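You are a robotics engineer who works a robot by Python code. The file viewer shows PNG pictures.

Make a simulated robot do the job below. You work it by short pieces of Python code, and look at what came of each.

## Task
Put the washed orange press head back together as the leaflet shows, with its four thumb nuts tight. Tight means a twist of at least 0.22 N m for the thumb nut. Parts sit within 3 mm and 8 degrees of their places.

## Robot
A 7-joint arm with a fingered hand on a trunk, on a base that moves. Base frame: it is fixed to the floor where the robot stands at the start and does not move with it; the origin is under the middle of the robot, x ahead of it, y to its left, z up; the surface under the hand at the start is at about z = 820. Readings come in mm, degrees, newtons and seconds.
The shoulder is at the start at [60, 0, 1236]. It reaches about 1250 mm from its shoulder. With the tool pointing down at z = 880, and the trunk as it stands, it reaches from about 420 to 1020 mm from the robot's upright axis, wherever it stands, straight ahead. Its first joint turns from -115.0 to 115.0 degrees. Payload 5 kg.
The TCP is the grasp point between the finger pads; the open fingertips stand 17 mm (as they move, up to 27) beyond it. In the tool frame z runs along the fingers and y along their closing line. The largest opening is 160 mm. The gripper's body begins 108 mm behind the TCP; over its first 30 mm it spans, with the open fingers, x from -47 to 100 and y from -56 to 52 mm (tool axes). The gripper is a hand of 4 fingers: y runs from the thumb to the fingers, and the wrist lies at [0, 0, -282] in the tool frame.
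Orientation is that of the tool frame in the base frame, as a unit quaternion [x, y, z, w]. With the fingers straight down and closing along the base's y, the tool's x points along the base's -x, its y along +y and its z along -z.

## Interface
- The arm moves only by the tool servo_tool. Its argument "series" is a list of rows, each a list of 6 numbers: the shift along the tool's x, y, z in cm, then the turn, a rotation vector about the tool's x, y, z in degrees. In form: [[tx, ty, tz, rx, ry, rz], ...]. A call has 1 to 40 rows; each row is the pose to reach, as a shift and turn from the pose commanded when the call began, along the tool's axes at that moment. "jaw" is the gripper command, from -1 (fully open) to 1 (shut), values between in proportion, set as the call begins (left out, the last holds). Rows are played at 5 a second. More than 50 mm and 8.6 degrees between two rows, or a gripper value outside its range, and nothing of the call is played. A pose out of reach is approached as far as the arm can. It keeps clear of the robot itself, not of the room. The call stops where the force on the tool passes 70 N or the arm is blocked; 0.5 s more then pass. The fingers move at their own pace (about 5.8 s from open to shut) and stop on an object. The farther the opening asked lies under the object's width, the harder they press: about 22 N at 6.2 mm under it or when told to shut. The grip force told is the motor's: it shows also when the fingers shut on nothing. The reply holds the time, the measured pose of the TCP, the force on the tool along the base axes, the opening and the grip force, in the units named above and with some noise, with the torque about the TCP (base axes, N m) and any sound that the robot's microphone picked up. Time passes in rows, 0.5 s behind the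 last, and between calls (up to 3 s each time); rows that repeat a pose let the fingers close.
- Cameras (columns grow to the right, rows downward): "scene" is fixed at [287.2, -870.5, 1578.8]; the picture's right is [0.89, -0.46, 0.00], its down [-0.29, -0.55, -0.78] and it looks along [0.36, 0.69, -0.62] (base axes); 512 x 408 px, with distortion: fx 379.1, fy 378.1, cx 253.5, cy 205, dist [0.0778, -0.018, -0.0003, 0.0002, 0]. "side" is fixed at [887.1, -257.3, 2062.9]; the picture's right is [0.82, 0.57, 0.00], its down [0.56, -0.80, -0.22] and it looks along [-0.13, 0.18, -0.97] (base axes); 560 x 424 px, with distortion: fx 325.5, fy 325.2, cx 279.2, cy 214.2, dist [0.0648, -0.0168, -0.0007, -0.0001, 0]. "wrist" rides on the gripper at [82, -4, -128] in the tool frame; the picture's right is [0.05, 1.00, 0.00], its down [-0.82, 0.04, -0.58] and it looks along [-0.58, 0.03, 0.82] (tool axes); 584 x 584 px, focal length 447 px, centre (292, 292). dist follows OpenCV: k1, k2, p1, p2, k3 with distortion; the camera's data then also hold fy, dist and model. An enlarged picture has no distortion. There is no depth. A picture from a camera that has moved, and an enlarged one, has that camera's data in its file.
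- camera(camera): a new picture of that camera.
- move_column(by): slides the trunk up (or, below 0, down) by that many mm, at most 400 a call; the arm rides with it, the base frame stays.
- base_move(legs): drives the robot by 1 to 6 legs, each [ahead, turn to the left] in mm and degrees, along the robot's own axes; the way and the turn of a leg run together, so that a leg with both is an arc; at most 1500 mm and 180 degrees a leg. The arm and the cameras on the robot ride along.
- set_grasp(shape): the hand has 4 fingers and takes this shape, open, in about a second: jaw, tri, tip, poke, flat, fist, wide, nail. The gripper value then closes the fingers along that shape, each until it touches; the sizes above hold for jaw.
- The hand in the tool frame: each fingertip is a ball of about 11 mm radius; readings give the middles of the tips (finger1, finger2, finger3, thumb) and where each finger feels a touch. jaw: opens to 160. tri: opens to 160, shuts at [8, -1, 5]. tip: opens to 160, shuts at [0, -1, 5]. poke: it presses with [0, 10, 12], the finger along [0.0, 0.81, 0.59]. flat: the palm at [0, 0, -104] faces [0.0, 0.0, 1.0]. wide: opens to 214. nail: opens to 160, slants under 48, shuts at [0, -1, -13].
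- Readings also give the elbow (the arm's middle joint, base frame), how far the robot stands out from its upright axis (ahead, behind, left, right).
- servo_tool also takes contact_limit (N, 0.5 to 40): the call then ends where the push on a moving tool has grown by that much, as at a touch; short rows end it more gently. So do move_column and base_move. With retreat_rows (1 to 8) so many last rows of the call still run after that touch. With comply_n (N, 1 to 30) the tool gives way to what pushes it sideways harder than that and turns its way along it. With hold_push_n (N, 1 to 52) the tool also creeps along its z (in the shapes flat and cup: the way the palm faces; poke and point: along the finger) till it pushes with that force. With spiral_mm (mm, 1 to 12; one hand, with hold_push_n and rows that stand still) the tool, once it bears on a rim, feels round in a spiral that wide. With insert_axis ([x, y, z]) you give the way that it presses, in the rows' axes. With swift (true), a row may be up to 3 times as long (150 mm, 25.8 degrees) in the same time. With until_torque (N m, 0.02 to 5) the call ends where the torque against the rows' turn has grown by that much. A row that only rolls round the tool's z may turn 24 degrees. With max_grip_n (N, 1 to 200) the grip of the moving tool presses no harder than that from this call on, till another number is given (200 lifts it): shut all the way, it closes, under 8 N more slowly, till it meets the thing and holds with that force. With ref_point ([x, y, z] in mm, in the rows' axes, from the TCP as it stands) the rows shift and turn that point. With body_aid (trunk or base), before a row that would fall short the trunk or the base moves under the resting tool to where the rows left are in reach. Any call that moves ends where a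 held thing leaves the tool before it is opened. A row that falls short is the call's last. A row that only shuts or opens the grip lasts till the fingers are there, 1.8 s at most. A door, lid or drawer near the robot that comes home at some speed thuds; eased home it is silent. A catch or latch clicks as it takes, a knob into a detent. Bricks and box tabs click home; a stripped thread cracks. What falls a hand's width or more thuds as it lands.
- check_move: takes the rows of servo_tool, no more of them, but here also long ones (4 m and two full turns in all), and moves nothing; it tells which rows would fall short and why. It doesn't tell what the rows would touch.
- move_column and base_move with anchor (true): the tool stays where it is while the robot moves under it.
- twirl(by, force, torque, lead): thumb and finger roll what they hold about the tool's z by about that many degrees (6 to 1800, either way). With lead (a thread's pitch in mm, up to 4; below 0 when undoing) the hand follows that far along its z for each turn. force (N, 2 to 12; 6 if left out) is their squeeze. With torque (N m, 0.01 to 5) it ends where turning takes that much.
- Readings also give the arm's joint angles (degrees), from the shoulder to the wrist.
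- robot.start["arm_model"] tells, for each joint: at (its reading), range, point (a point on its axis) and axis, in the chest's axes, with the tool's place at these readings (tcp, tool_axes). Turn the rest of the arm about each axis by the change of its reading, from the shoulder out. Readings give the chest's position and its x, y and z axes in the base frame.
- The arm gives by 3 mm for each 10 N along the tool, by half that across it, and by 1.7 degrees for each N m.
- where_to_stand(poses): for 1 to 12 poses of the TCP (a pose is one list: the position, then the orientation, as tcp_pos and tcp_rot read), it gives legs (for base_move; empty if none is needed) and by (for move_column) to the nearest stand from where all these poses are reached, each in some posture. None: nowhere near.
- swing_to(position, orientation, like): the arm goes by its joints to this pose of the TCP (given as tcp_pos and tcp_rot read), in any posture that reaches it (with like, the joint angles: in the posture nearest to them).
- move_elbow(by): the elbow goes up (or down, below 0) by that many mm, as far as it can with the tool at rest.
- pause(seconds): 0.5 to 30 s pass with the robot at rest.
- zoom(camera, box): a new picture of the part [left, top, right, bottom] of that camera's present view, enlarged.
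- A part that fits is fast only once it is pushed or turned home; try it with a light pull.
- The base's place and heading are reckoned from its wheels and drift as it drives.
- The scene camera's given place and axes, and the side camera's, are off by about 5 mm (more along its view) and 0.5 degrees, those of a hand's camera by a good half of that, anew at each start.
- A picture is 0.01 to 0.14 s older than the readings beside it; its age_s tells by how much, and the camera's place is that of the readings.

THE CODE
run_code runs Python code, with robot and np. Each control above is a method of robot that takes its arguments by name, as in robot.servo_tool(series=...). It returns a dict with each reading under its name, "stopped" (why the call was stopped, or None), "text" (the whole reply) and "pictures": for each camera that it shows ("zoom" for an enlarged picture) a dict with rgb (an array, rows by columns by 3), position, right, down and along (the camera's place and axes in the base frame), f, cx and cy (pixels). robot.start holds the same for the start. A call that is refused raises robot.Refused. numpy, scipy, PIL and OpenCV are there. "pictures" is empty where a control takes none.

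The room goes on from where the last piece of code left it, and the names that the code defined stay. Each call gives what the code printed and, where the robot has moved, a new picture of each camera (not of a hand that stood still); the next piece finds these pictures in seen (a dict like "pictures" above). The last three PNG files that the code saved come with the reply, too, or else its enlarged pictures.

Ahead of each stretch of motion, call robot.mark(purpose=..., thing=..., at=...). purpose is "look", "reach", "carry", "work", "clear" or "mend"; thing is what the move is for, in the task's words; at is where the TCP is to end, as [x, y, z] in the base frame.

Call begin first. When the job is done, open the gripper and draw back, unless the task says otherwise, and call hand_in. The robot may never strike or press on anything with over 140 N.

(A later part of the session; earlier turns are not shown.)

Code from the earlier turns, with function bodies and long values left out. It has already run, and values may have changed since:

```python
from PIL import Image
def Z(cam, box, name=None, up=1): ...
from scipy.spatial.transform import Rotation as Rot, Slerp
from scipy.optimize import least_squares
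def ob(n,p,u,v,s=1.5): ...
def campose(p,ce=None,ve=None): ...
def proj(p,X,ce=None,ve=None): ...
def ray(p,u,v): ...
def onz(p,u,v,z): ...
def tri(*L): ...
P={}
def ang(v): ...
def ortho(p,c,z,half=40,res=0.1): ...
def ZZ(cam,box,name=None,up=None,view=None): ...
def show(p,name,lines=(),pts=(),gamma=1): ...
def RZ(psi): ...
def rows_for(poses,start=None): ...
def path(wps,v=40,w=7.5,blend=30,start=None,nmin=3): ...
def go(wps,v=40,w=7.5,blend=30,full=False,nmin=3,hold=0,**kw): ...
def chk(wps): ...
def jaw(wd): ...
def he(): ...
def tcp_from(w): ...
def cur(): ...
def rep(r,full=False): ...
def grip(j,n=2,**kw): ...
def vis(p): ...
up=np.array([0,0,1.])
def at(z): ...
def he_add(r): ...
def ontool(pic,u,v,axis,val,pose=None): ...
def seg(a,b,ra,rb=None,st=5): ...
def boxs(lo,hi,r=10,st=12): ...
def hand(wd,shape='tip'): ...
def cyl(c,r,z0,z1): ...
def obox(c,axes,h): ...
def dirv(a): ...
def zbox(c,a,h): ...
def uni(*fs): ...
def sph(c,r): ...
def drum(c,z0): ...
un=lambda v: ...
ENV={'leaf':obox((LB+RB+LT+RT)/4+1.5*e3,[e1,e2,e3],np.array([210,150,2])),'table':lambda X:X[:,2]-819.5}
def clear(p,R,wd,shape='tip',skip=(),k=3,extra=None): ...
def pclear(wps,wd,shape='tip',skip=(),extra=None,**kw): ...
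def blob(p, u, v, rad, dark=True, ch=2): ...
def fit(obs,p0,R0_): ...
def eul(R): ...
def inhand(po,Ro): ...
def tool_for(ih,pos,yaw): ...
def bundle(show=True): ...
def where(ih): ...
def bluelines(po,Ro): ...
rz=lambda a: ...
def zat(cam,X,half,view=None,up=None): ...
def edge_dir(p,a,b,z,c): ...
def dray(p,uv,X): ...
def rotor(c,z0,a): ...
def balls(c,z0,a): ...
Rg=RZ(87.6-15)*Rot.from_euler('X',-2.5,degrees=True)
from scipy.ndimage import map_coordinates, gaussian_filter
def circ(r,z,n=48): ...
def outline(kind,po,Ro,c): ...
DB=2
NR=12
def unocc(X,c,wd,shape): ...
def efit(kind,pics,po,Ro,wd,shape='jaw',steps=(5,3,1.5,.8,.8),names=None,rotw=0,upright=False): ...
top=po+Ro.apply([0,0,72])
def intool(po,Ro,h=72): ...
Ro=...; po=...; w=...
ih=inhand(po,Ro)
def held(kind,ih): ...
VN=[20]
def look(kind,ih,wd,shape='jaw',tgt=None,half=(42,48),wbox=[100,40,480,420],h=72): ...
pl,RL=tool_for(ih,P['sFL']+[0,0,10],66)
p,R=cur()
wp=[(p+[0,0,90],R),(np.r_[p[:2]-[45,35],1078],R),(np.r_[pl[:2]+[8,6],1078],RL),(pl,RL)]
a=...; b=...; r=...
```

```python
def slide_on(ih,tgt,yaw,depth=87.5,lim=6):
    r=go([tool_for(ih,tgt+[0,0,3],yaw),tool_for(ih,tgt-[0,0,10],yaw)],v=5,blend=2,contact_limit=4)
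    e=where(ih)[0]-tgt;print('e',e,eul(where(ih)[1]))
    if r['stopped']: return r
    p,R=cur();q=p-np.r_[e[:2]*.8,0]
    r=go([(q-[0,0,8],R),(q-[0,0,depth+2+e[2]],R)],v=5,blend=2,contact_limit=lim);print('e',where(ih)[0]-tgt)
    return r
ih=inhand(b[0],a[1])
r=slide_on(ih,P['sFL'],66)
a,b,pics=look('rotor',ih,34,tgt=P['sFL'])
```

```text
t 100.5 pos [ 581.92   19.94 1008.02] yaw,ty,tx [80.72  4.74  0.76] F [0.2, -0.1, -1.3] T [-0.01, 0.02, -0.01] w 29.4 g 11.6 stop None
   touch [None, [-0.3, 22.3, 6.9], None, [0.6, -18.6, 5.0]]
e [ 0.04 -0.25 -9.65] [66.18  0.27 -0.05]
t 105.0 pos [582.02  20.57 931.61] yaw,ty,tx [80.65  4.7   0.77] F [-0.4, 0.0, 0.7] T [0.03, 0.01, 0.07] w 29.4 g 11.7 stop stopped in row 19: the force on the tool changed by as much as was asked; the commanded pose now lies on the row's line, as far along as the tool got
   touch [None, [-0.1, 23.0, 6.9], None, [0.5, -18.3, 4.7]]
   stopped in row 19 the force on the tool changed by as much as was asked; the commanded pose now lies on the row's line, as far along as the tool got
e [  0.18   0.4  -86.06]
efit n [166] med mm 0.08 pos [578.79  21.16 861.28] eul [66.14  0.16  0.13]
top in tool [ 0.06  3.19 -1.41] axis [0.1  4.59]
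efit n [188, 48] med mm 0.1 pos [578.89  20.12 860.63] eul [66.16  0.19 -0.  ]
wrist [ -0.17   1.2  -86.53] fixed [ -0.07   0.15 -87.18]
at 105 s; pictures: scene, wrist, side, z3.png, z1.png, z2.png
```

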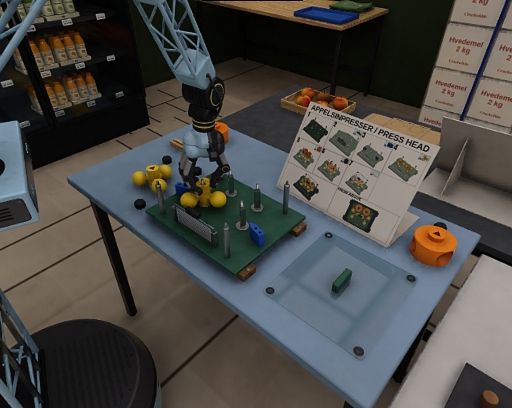

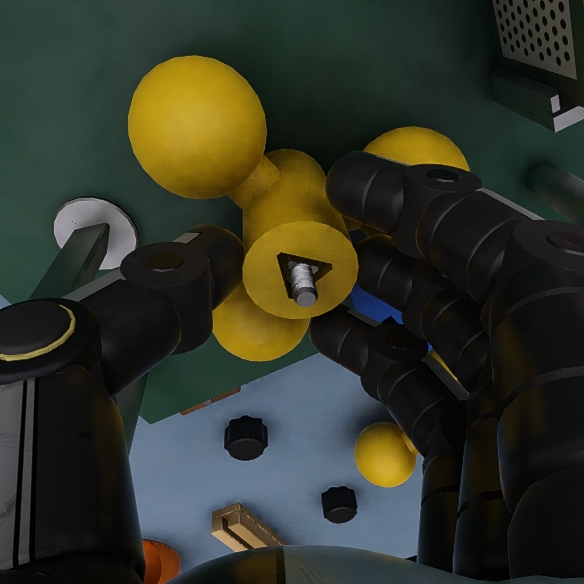

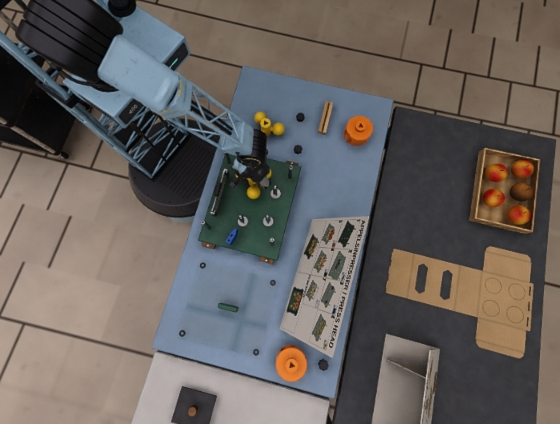

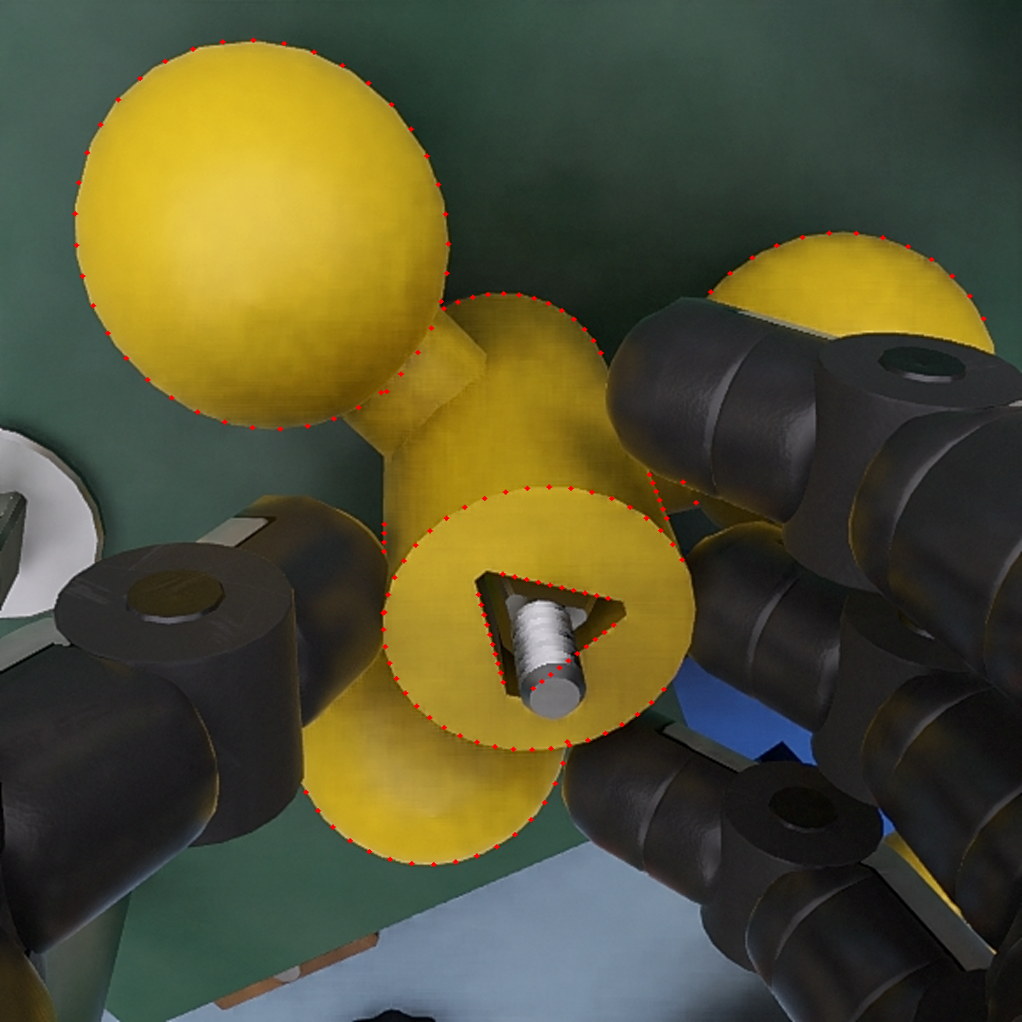

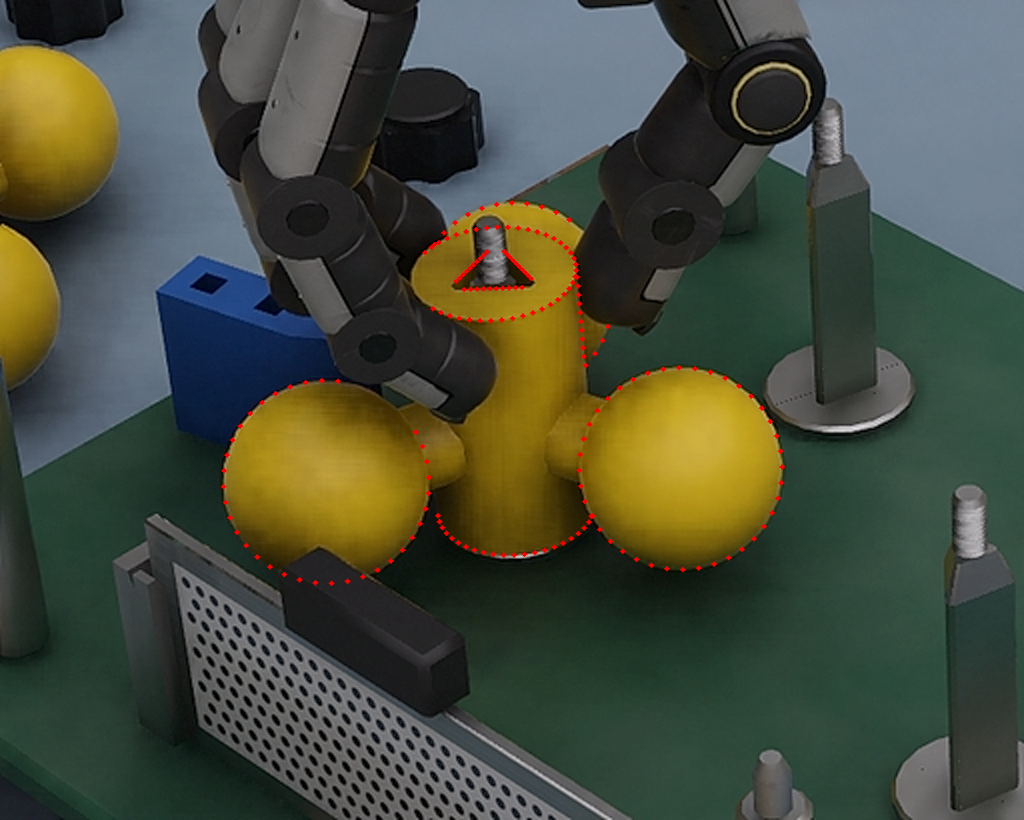

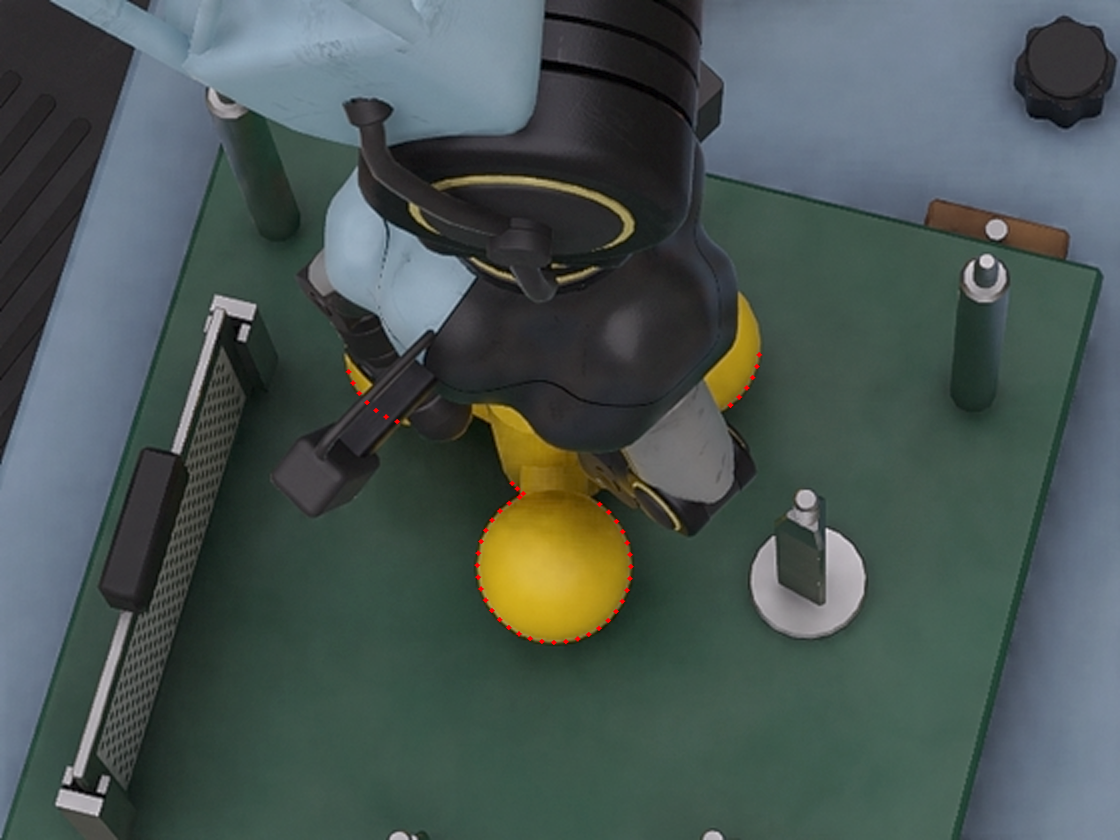

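```python
ob('sFL',pics[0],554,698,3)
ENV['rotL']=rotor(P['sFL'],860.6,66);ENV['rot1']=rotor(P['rot1'],820.7,31.1)
Rg=RZ(61.1-15)*Rot.from_euler('X',-3,degrees=True);GR=np.array([0,1,5]);pg=P['rot1']-[0,0,8]-Rg.apply(GR)
p,R=cur()
wp=[(p+[0,0,85],R),(np.r_[pg[:2]+[15,-35],1020],Rg),(pg+[0,0,45],Rg)]
if pclear(wp,54,'jaw',v=28,skip=('rotL','sFL'))>10:
    robot.mark(purpose='clear',thing='yellow rotor',at=(p+[0,0,85]).tolist())
    r=grip(jaw(54),2,max_grip_n=20)
    robot.mark(purpose='reach',thing='second yellow rotor',at=pg.tolist())
    r=go(wp,v=28,hold=1)
    w=ZZ('wrist',[100,10,480,390],view=12,up=1.75)
    po,Ro=efit('rotor',[w],P['rot1']-[0,0,72],rz(31.1),53,names=['z1.png']);top=po+Ro.apply([0,0,72]);print(top-P['rot1'])
    if np.linalg.norm(top-P['rot1'])<2.5:
        ob('rot1',w,*proj(w,top),2)
        pg=top-[0,0,8]-Rg.apply(GR)
        r=go([(pg,Rg)],v=6,contact_limit=4);print(cur()[1].inv().apply(top-cur()[0]))
        if not r['stopped'] and 'touch' not in r and abs(cur()[1].inv().apply(top-cur()[0])[0])<2:
            r=grip(jaw(26),3,max_grip_n=12)
            w=ZZ('wrist',[100,40,480,420],view=11.5,up=1.75);po,Ro=efit('rotor',[w],po,Ro,36,names=['z2.png']);intool(po,Ro)
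```

```text
clear [('bL', (23.1, [-30.0, 37.0, 6.0], [582.0, 21.0, 937.0])), ('sBL', (28.8, [0.0, -50.0, -34.0], [582.0, 21.0, 937.0])), ('rot1', (29.7, [0.0, -39.0, 4.0], [483.0, 234.0, 935.0]))]
t 106.6 pos [582.14  20.58 931.39] yaw,ty,tx [80.65  4.71  0.78] F [0.23, -0.26, 0.39] T [-0.02, 0.0, 0.0] w 53.0 g 0.0 stop None
t 110.6 pos [482.61 233.37 933.26] yaw,ty,tx [46.09  2.08  2.18] F [-0.4, -0.5, 0.2] T [-0.02, 0.0, 0.02] w 52.8 g 0.0 stop None
efit n [207] med mm 0.13 pos [480.95 234.04 820.46] eul [31.24  0.   -0.04]
[-1.6  -0.86 -0.32]
t 113.3 pos [481.23 234.52 889.05] yaw,ty,tx [46.14  2.07  2.27] F [0.0, -1.1, 0.5] T [-0.03, -0.01, -0.02] w 52.8 g 0.0 stop None
[ 0.49  0.08 -3.41]
t 114.9 pos [481.29 234.54 889.14] yaw,ty,tx [46.14  2.07  2.27] F [0.03, -0.18, 0.08] T [0.01, 0.05, 0.01] w 35.3 g 12.4 stop None
   touch [None, [0.1, 24.0, 6.0], None, [0.3, -17.0, 4.0]]
efit n [169] med mm 0.12 pos [480.49 235.95 821.29] eul [31.29 -1.45 -1.43]
top in tool [-0.51  4.32 -3.87] axis [-0.23  5.09]
at 115 s; pictures: scene, wrist, side, z1.png, z2.png
```

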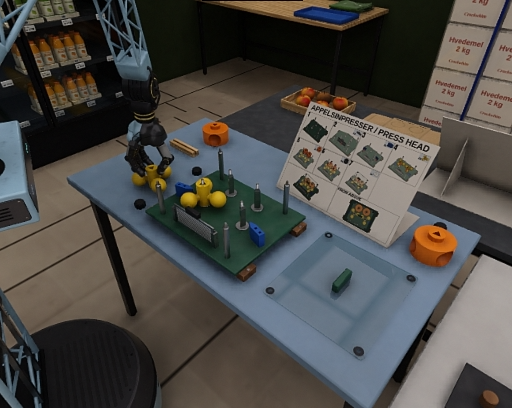

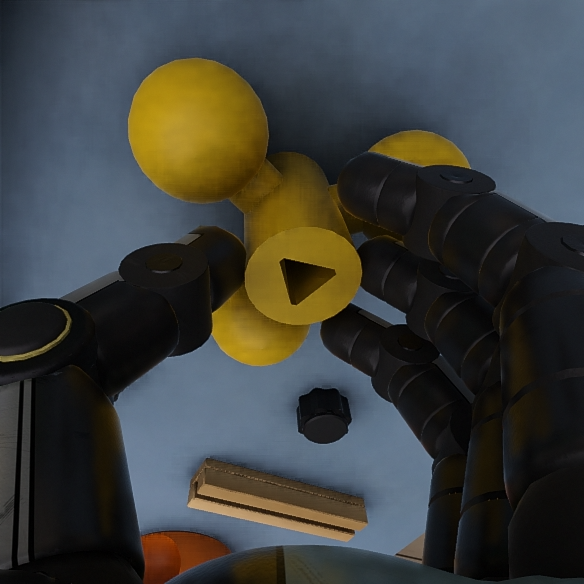

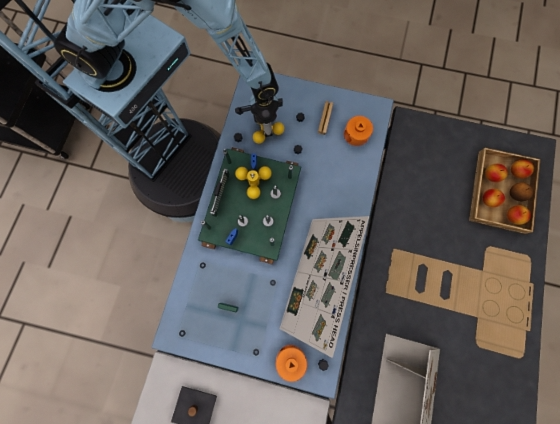

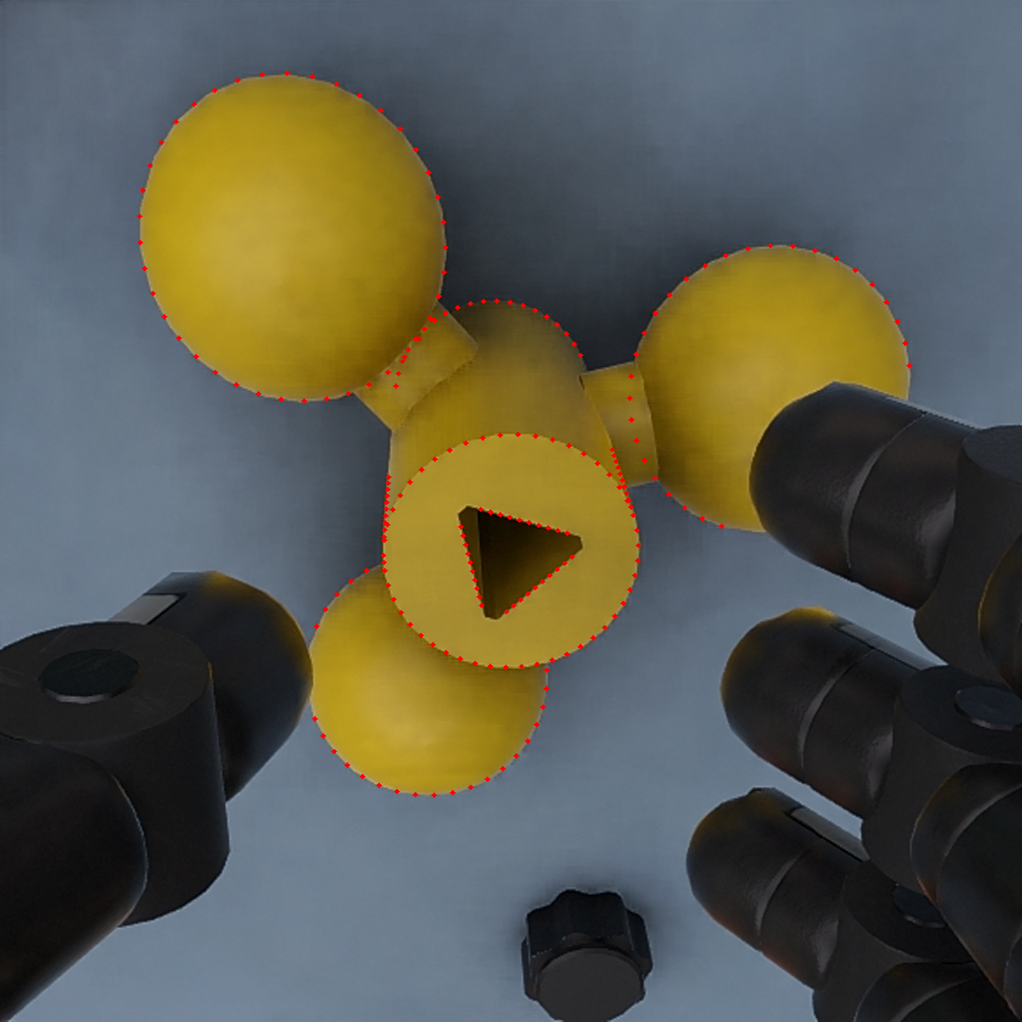

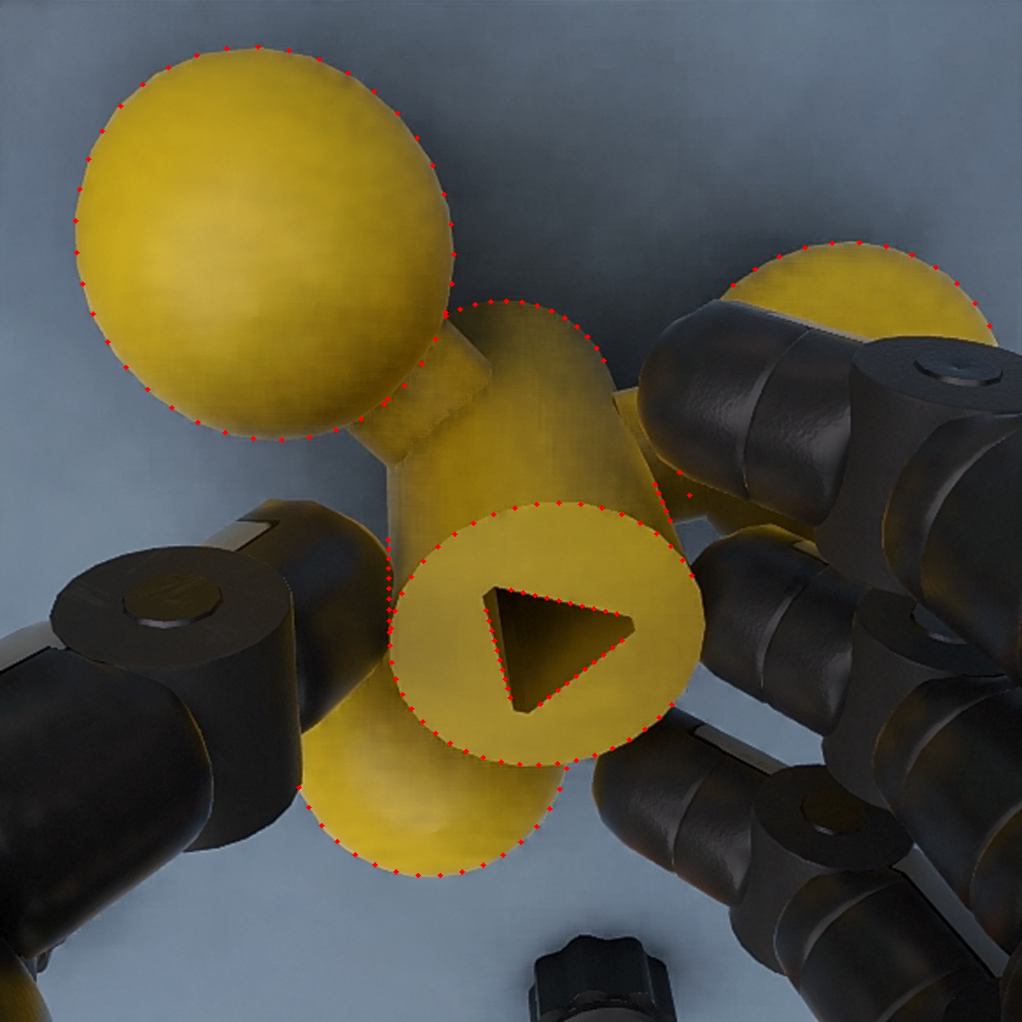

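```python
ih=inhand(po,Ro);del ENV['rot1'];yawR=95.3-120
pl,RL=tool_for(ih,P['sFR']+[0,0,11],yawR);p,R=cur()
print(clear(pl-[0,0,98],RL,54,'jaw',skip=('sFR','plate'),extra=held('rotor',ih)))
wp=[(p+[0,0,100],R),(np.r_[p[:2]+[25,-50],1065],rz(-6)*R),(np.r_[pl[:2]+[-4,10],1065],RL),(pl,RL)]
if pclear(wp,36,'jaw',extra=held('rotor',ih),v=26,blend=25,skip=('table',))>7:
    robot.mark(purpose='carry',thing='second yellow rotor',at=(pl-[0,0,98]).tolist())
    r=go(wp,v=26,blend=25,hold=1)
    a,b,pics=look('rotor',ih,34,tgt=P['sFR'])
```

```text
[(9.8, 'bR', [0.0, -39.0, 4.0]), (13.4, 'rotL', [13.0, 49.0, 43.0]), (25.3, 'sBR', [-30.0, 46.0, -9.0])]
clear [('sFR', (12.7, [-0.0, -0.0, 48.0], [634.0, -134.0, 1026.0])), ('n3', (44.7, [35.0, -35.0, 36.0], [481.0, 235.0, 894.0])), ('postFR', (47.6, [35.0, -35.0, 36.0], [634.0, -134.0, 1026.0]))]
t 120.4 pos [ 634.22 -133.74 1029.37] yaw,ty,tx [-9.8  -1.33  4.85] F [0.5, 0.0, -1.6] T [-0.03, 0.0, 0.01] w 31.5 g 12.4 stop None
   touch [None, [0.2, 23.6, 4.9], None, [-0.7, -18.2, 5.2]]
efit n [164] med mm 0.09 pos [ 635.89 -129.5   960.59] eul [-24.65  -0.5    0.82]
top in tool [-0.5   3.6  -2.91] axis [-0.12  4.1 ]
efit n [145, 53] med mm 0.11 pos [ 634.64 -130.16  959.66] eul [-24.63  -0.45   0.68]
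wrist [ 1.17  0.36 12.85] fixed [-0.08 -0.29 11.92]
at 120 s; pictures: scene, wrist, side, z3.png, z1.png, z2.png
```

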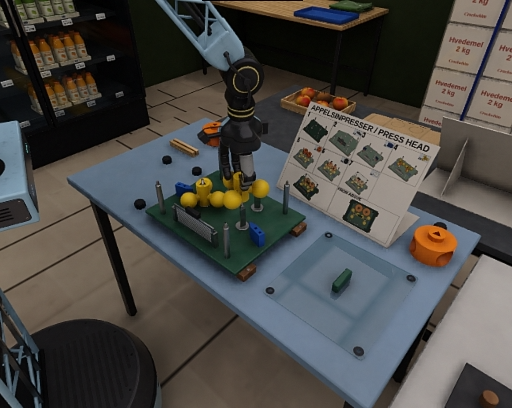

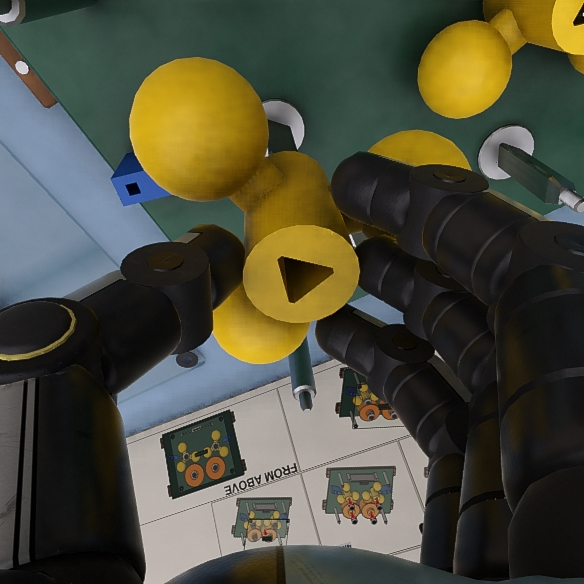

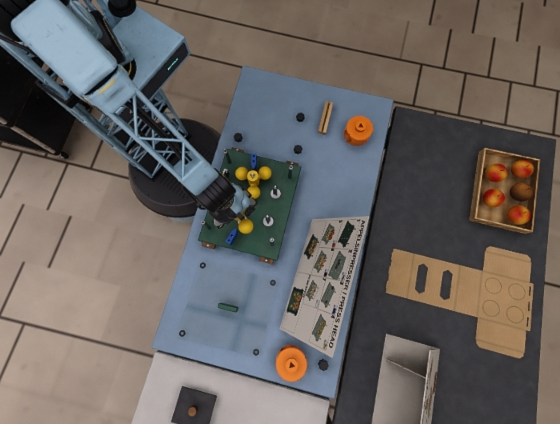

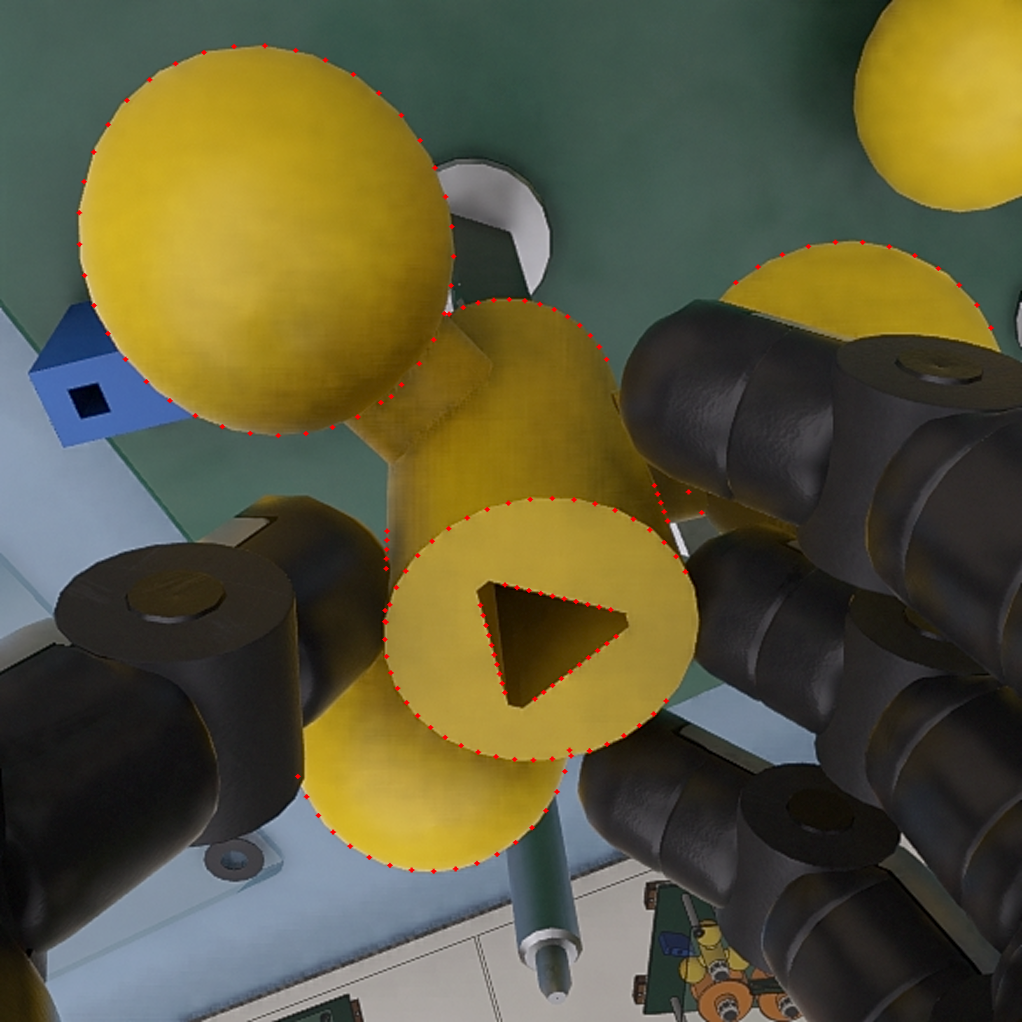

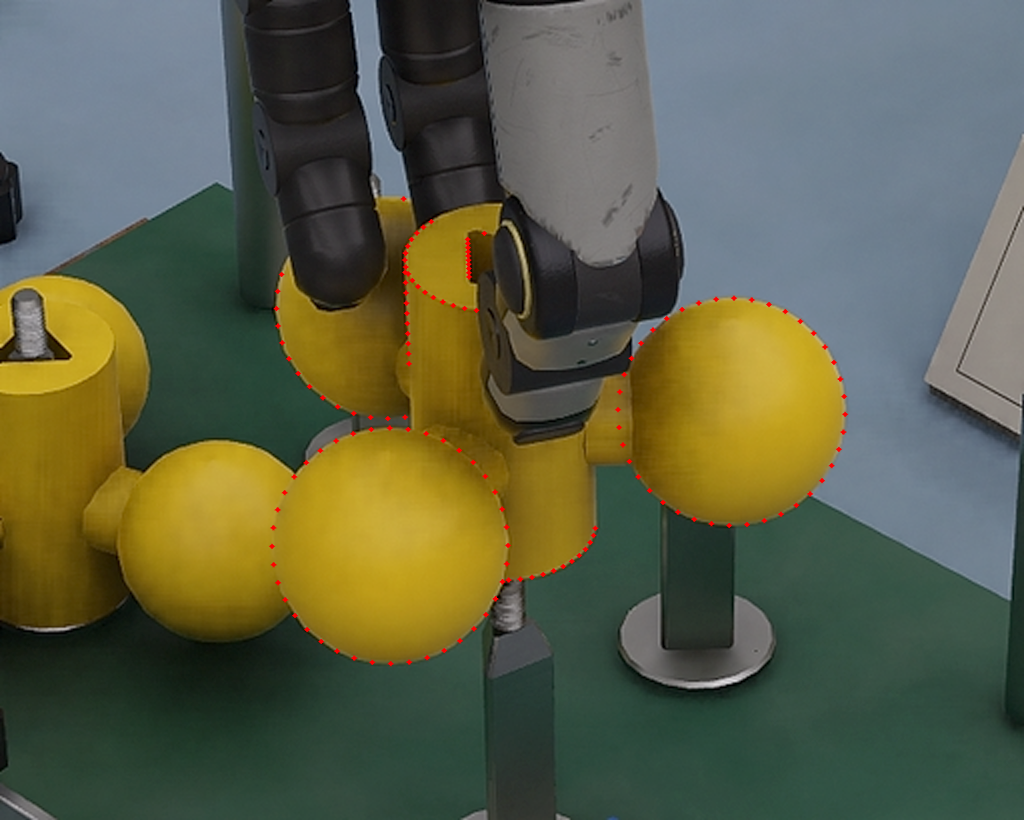

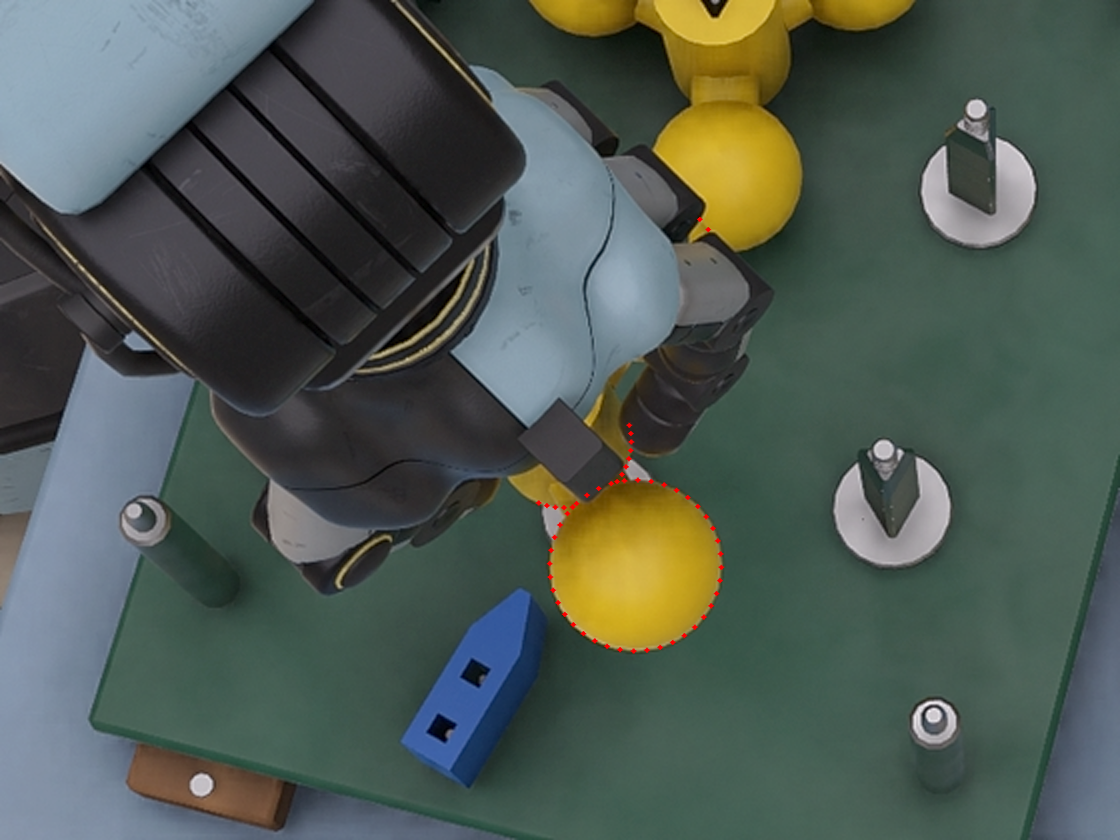

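```python
ob('postBR',pics[0],557,997,2)
LF=[ZZ('wrist',[150,400,260,510],up=1.75),ZZ('wrist',[310,445,410,545],up=1.75)]
ih=inhand(b[0],a[1])
r=slide_on(ih,P['sFR'],yawR)
a,b,pics=look('rotor',ih,34,tgt=P['sFR'])
Image.fromarray(np.hstack([l['rgb'][::-1,::-1] for l in LF])).save('z3.png')
```

```text
t 122.5 pos [ 635.85 -133.64 1005.9 ] yaw,ty,tx [-9.74 -0.94  4.01] F [0.5, -0.6, -1.5] T [0.02, 0.02, -0.01] w 31.0 g 12.6 stop None
   touch [None, [-0.1, 23.6, 6.2], None, [0.3, -18.3, 5.4]]
e [  1.06  -1.21 -11.59] [-24.56  -0.12  -0.01]
t 126.8 pos [ 634.67 -132.58  929.11] yaw,ty,tx [-9.75 -0.94  4.09] F [-0.7, -0.8, 1.7] T [-0.02, -0.03, 0.0] w 31.0 g 12.3 stop None
   touch [None, [0.2, 24.1, 5.5], None, [-0.3, -19.1, 5.3]]
e [ -0.11  -0.06 -88.38]
efit n [167] med mm 0.14 pos [ 635.81 -129.29  860.6 ] eul [-24.6   -0.13   0.01]
top in tool [-0.42  3.64 -3.23] axis [-0.11  4.15]
efit n [134, 40] med mm 0.1 pos [ 635.32 -129.85  860.56] eul [-24.64  -0.1   -0.07]
wrist [  1.09   0.58 -87.14] fixed [  0.6    0.02 -87.18]
at 127 s; pictures: scene, wrist, side, z1.png, z2.png, z3.png
```

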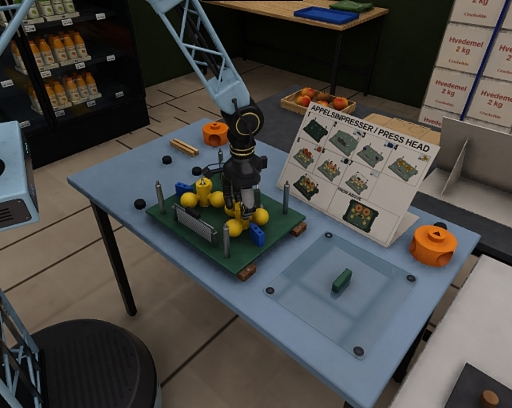

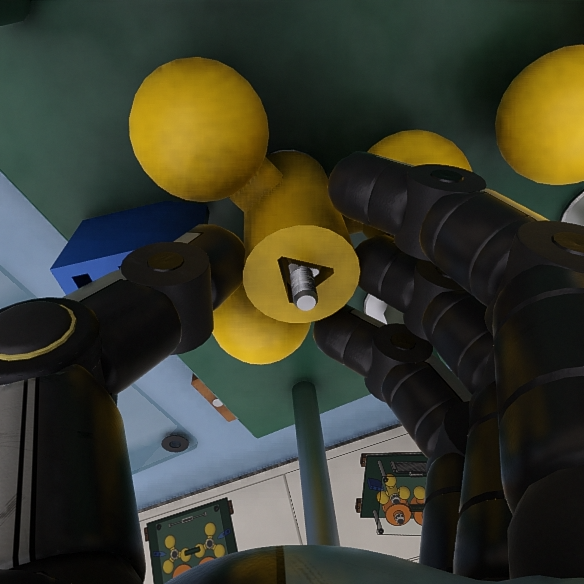

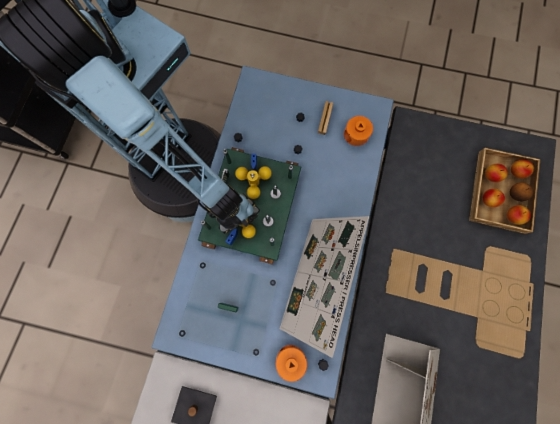

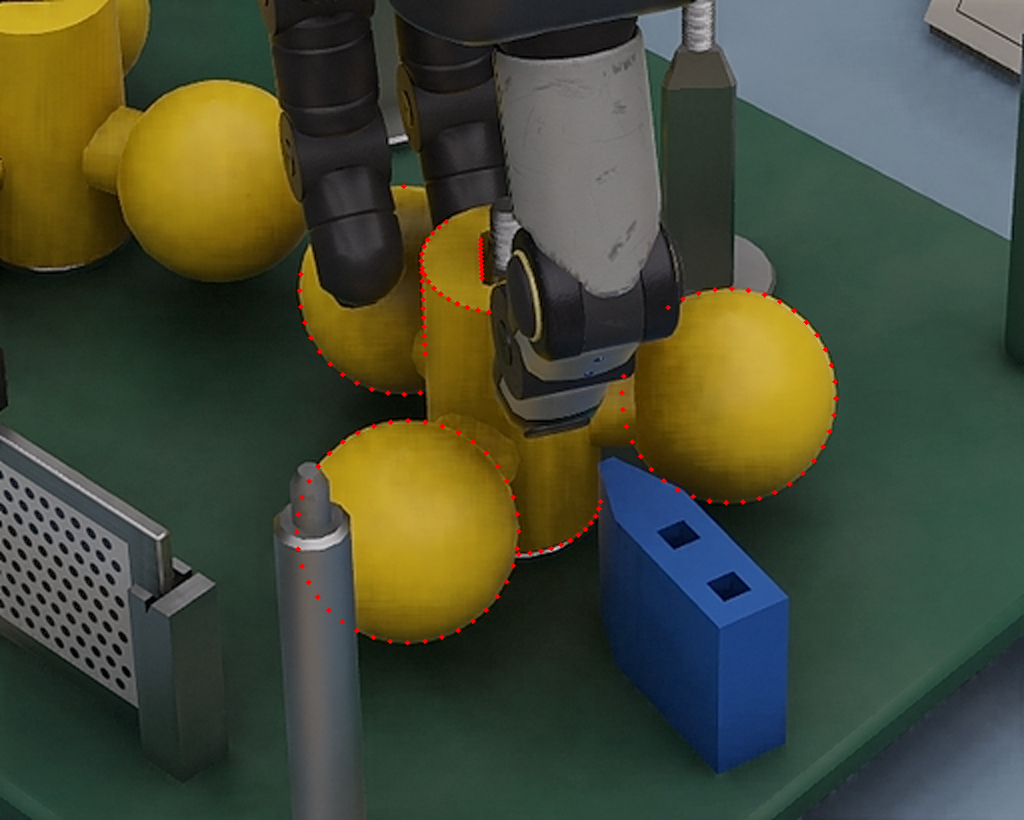

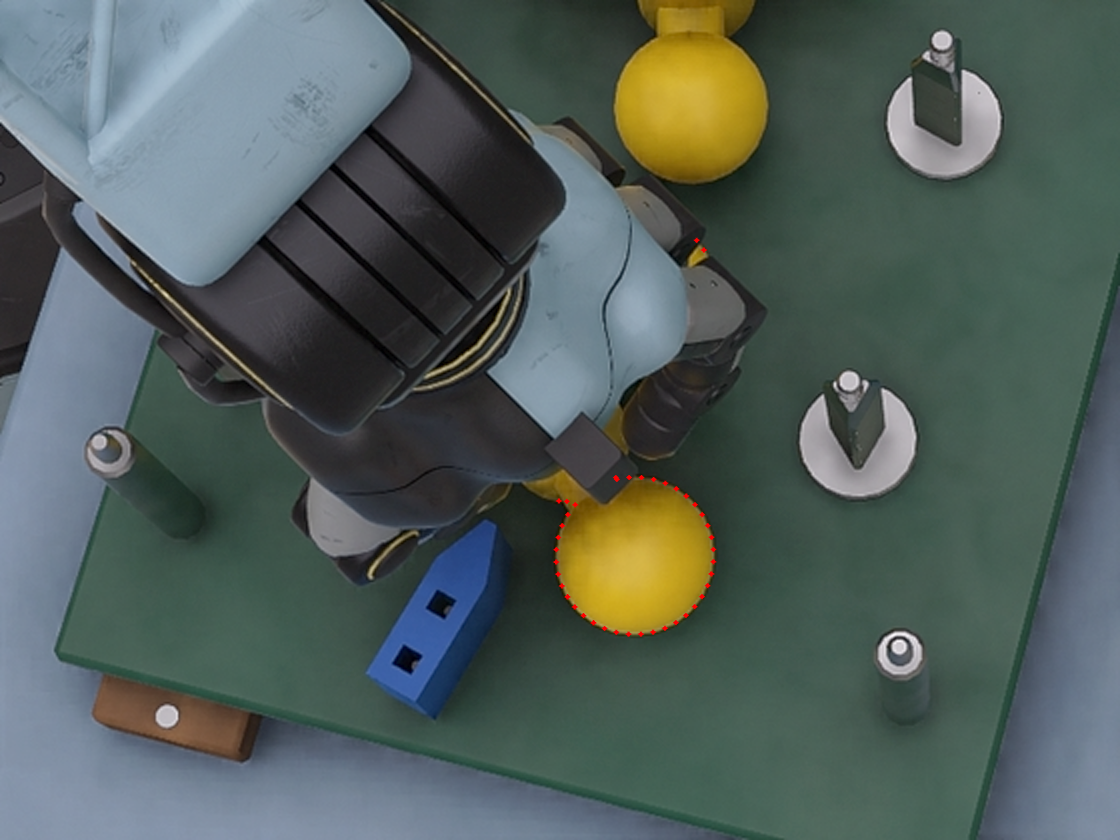

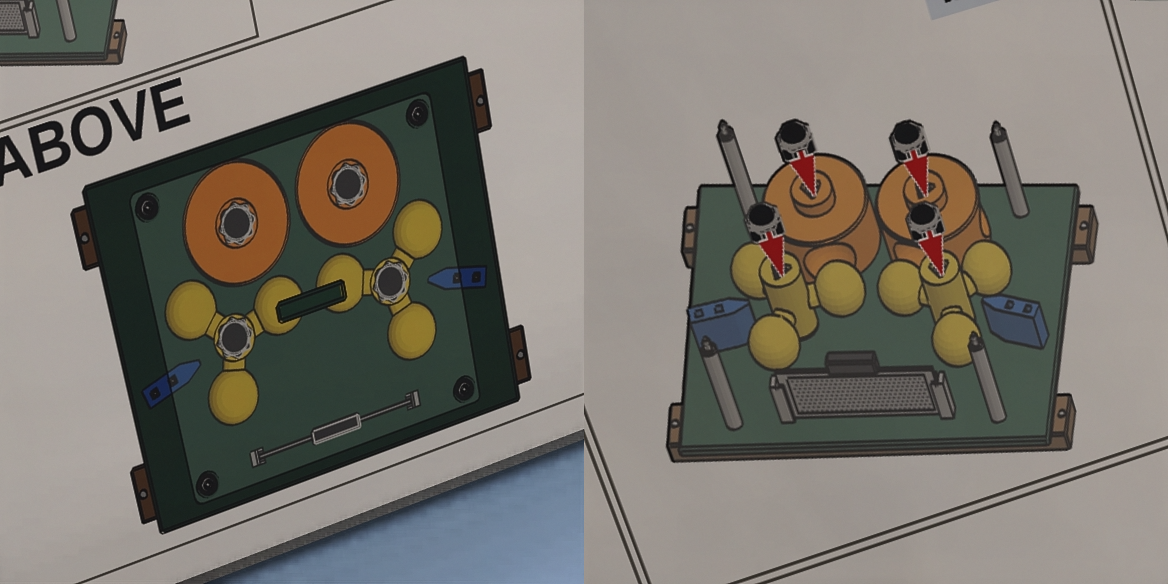

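```python
ENV['rotR']=rotor(P['sFR'],860.6,95.3)
def drum(c,z0): return uni(cyl(c,52,z0,z0+58),cyl(c,20,z0,z0+72))
ENV['drum1']=drum(P['drum1'],820.7);ENV['drum2']=drum(P['drum2'],820.7)
Rg=RZ(55);GD=np.array([0,1.5,17]);pg=P['drum1']-[0,0,14]-Rg.apply(GD)
print(clear(np.r_[P['sBL'][:2],935],RZ(29),54,'jaw',skip=('sBL',)))
p,R=cur()
wp=[(p+[0,0,90],R),(np.r_[p[:2]+[15,55],1040],R),(np.r_[pg[:2]+[-15,-55],1030],Rg),(pg+[0,0,40],Rg)]
if pclear(wp,54,'jaw',v=36,skip=('rotR','sFR'))>8:
    robot.mark(purpose='clear',thing='second yellow rotor',at=(p+[0,0,90]).tolist())
    r=grip(jaw(54),2,max_grip_n=20)
    robot.mark(purpose='reach',thing='orange drum',at=pg.tolist())
    r=go(wp,v=36,hold=1)
    w=ZZ('wrist',[100,10,480,390],view=13,up=1.75)
    po,Ro=efit('drum',[w],P['drum1']-[0,0,72],rz(1.5),53,names=['z1.png'],steps=(2.5,1.5,.8,.8));top=po+Ro.apply([0,0,72]);print(top-P['drum1'])
    s=zat('scene',cur()[0],40);show(s,'z2.png',gamma=.6)
```

```text
[(3.4, 'postBL', [-30.0, 56.0, -40.0]), (16.7, 'rotL', [30.0, 37.0, 6.0]), (35.8, 'sFL', [30.0, 40.0, 1.0])]
clear [('bR', (17.9, [0.0, -39.0, 4.0], [635.0, -133.0, 936.0])), ('sBR', (26.3, [-30.0, 43.0, -4.0], [635.0, -133.0, 936.0])), ('drum1', (29.2, [0.0, 37.0, 6.0], [795.0, 435.0, 936.0]))]
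t 128.3 pos [ 635.09 -133.22  927.87] yaw,ty,tx [-9.77 -0.86  4.07] F [-0.14, 0.0, 0.36] T [0.0, -0.04, -0.03] w 53.7 g 0.0 stop None
t 133.5 pos [795.55 437.21 935.18] yaw,ty,tx [54.74  0.36 -0.18] F [-0.9, 0.3, -0.1] T [0.01, 0.01, 0.01] w 54.3 g 0.1 stop None
efit n [165] med mm 0.09 pos [792.75 437.38 821.73] eul [ 1.36 -0.14  0.37]
[-1.08  0.72  0.99]
at 134 s; pictures: scene, wrist, side, z1.png, z2.png
```

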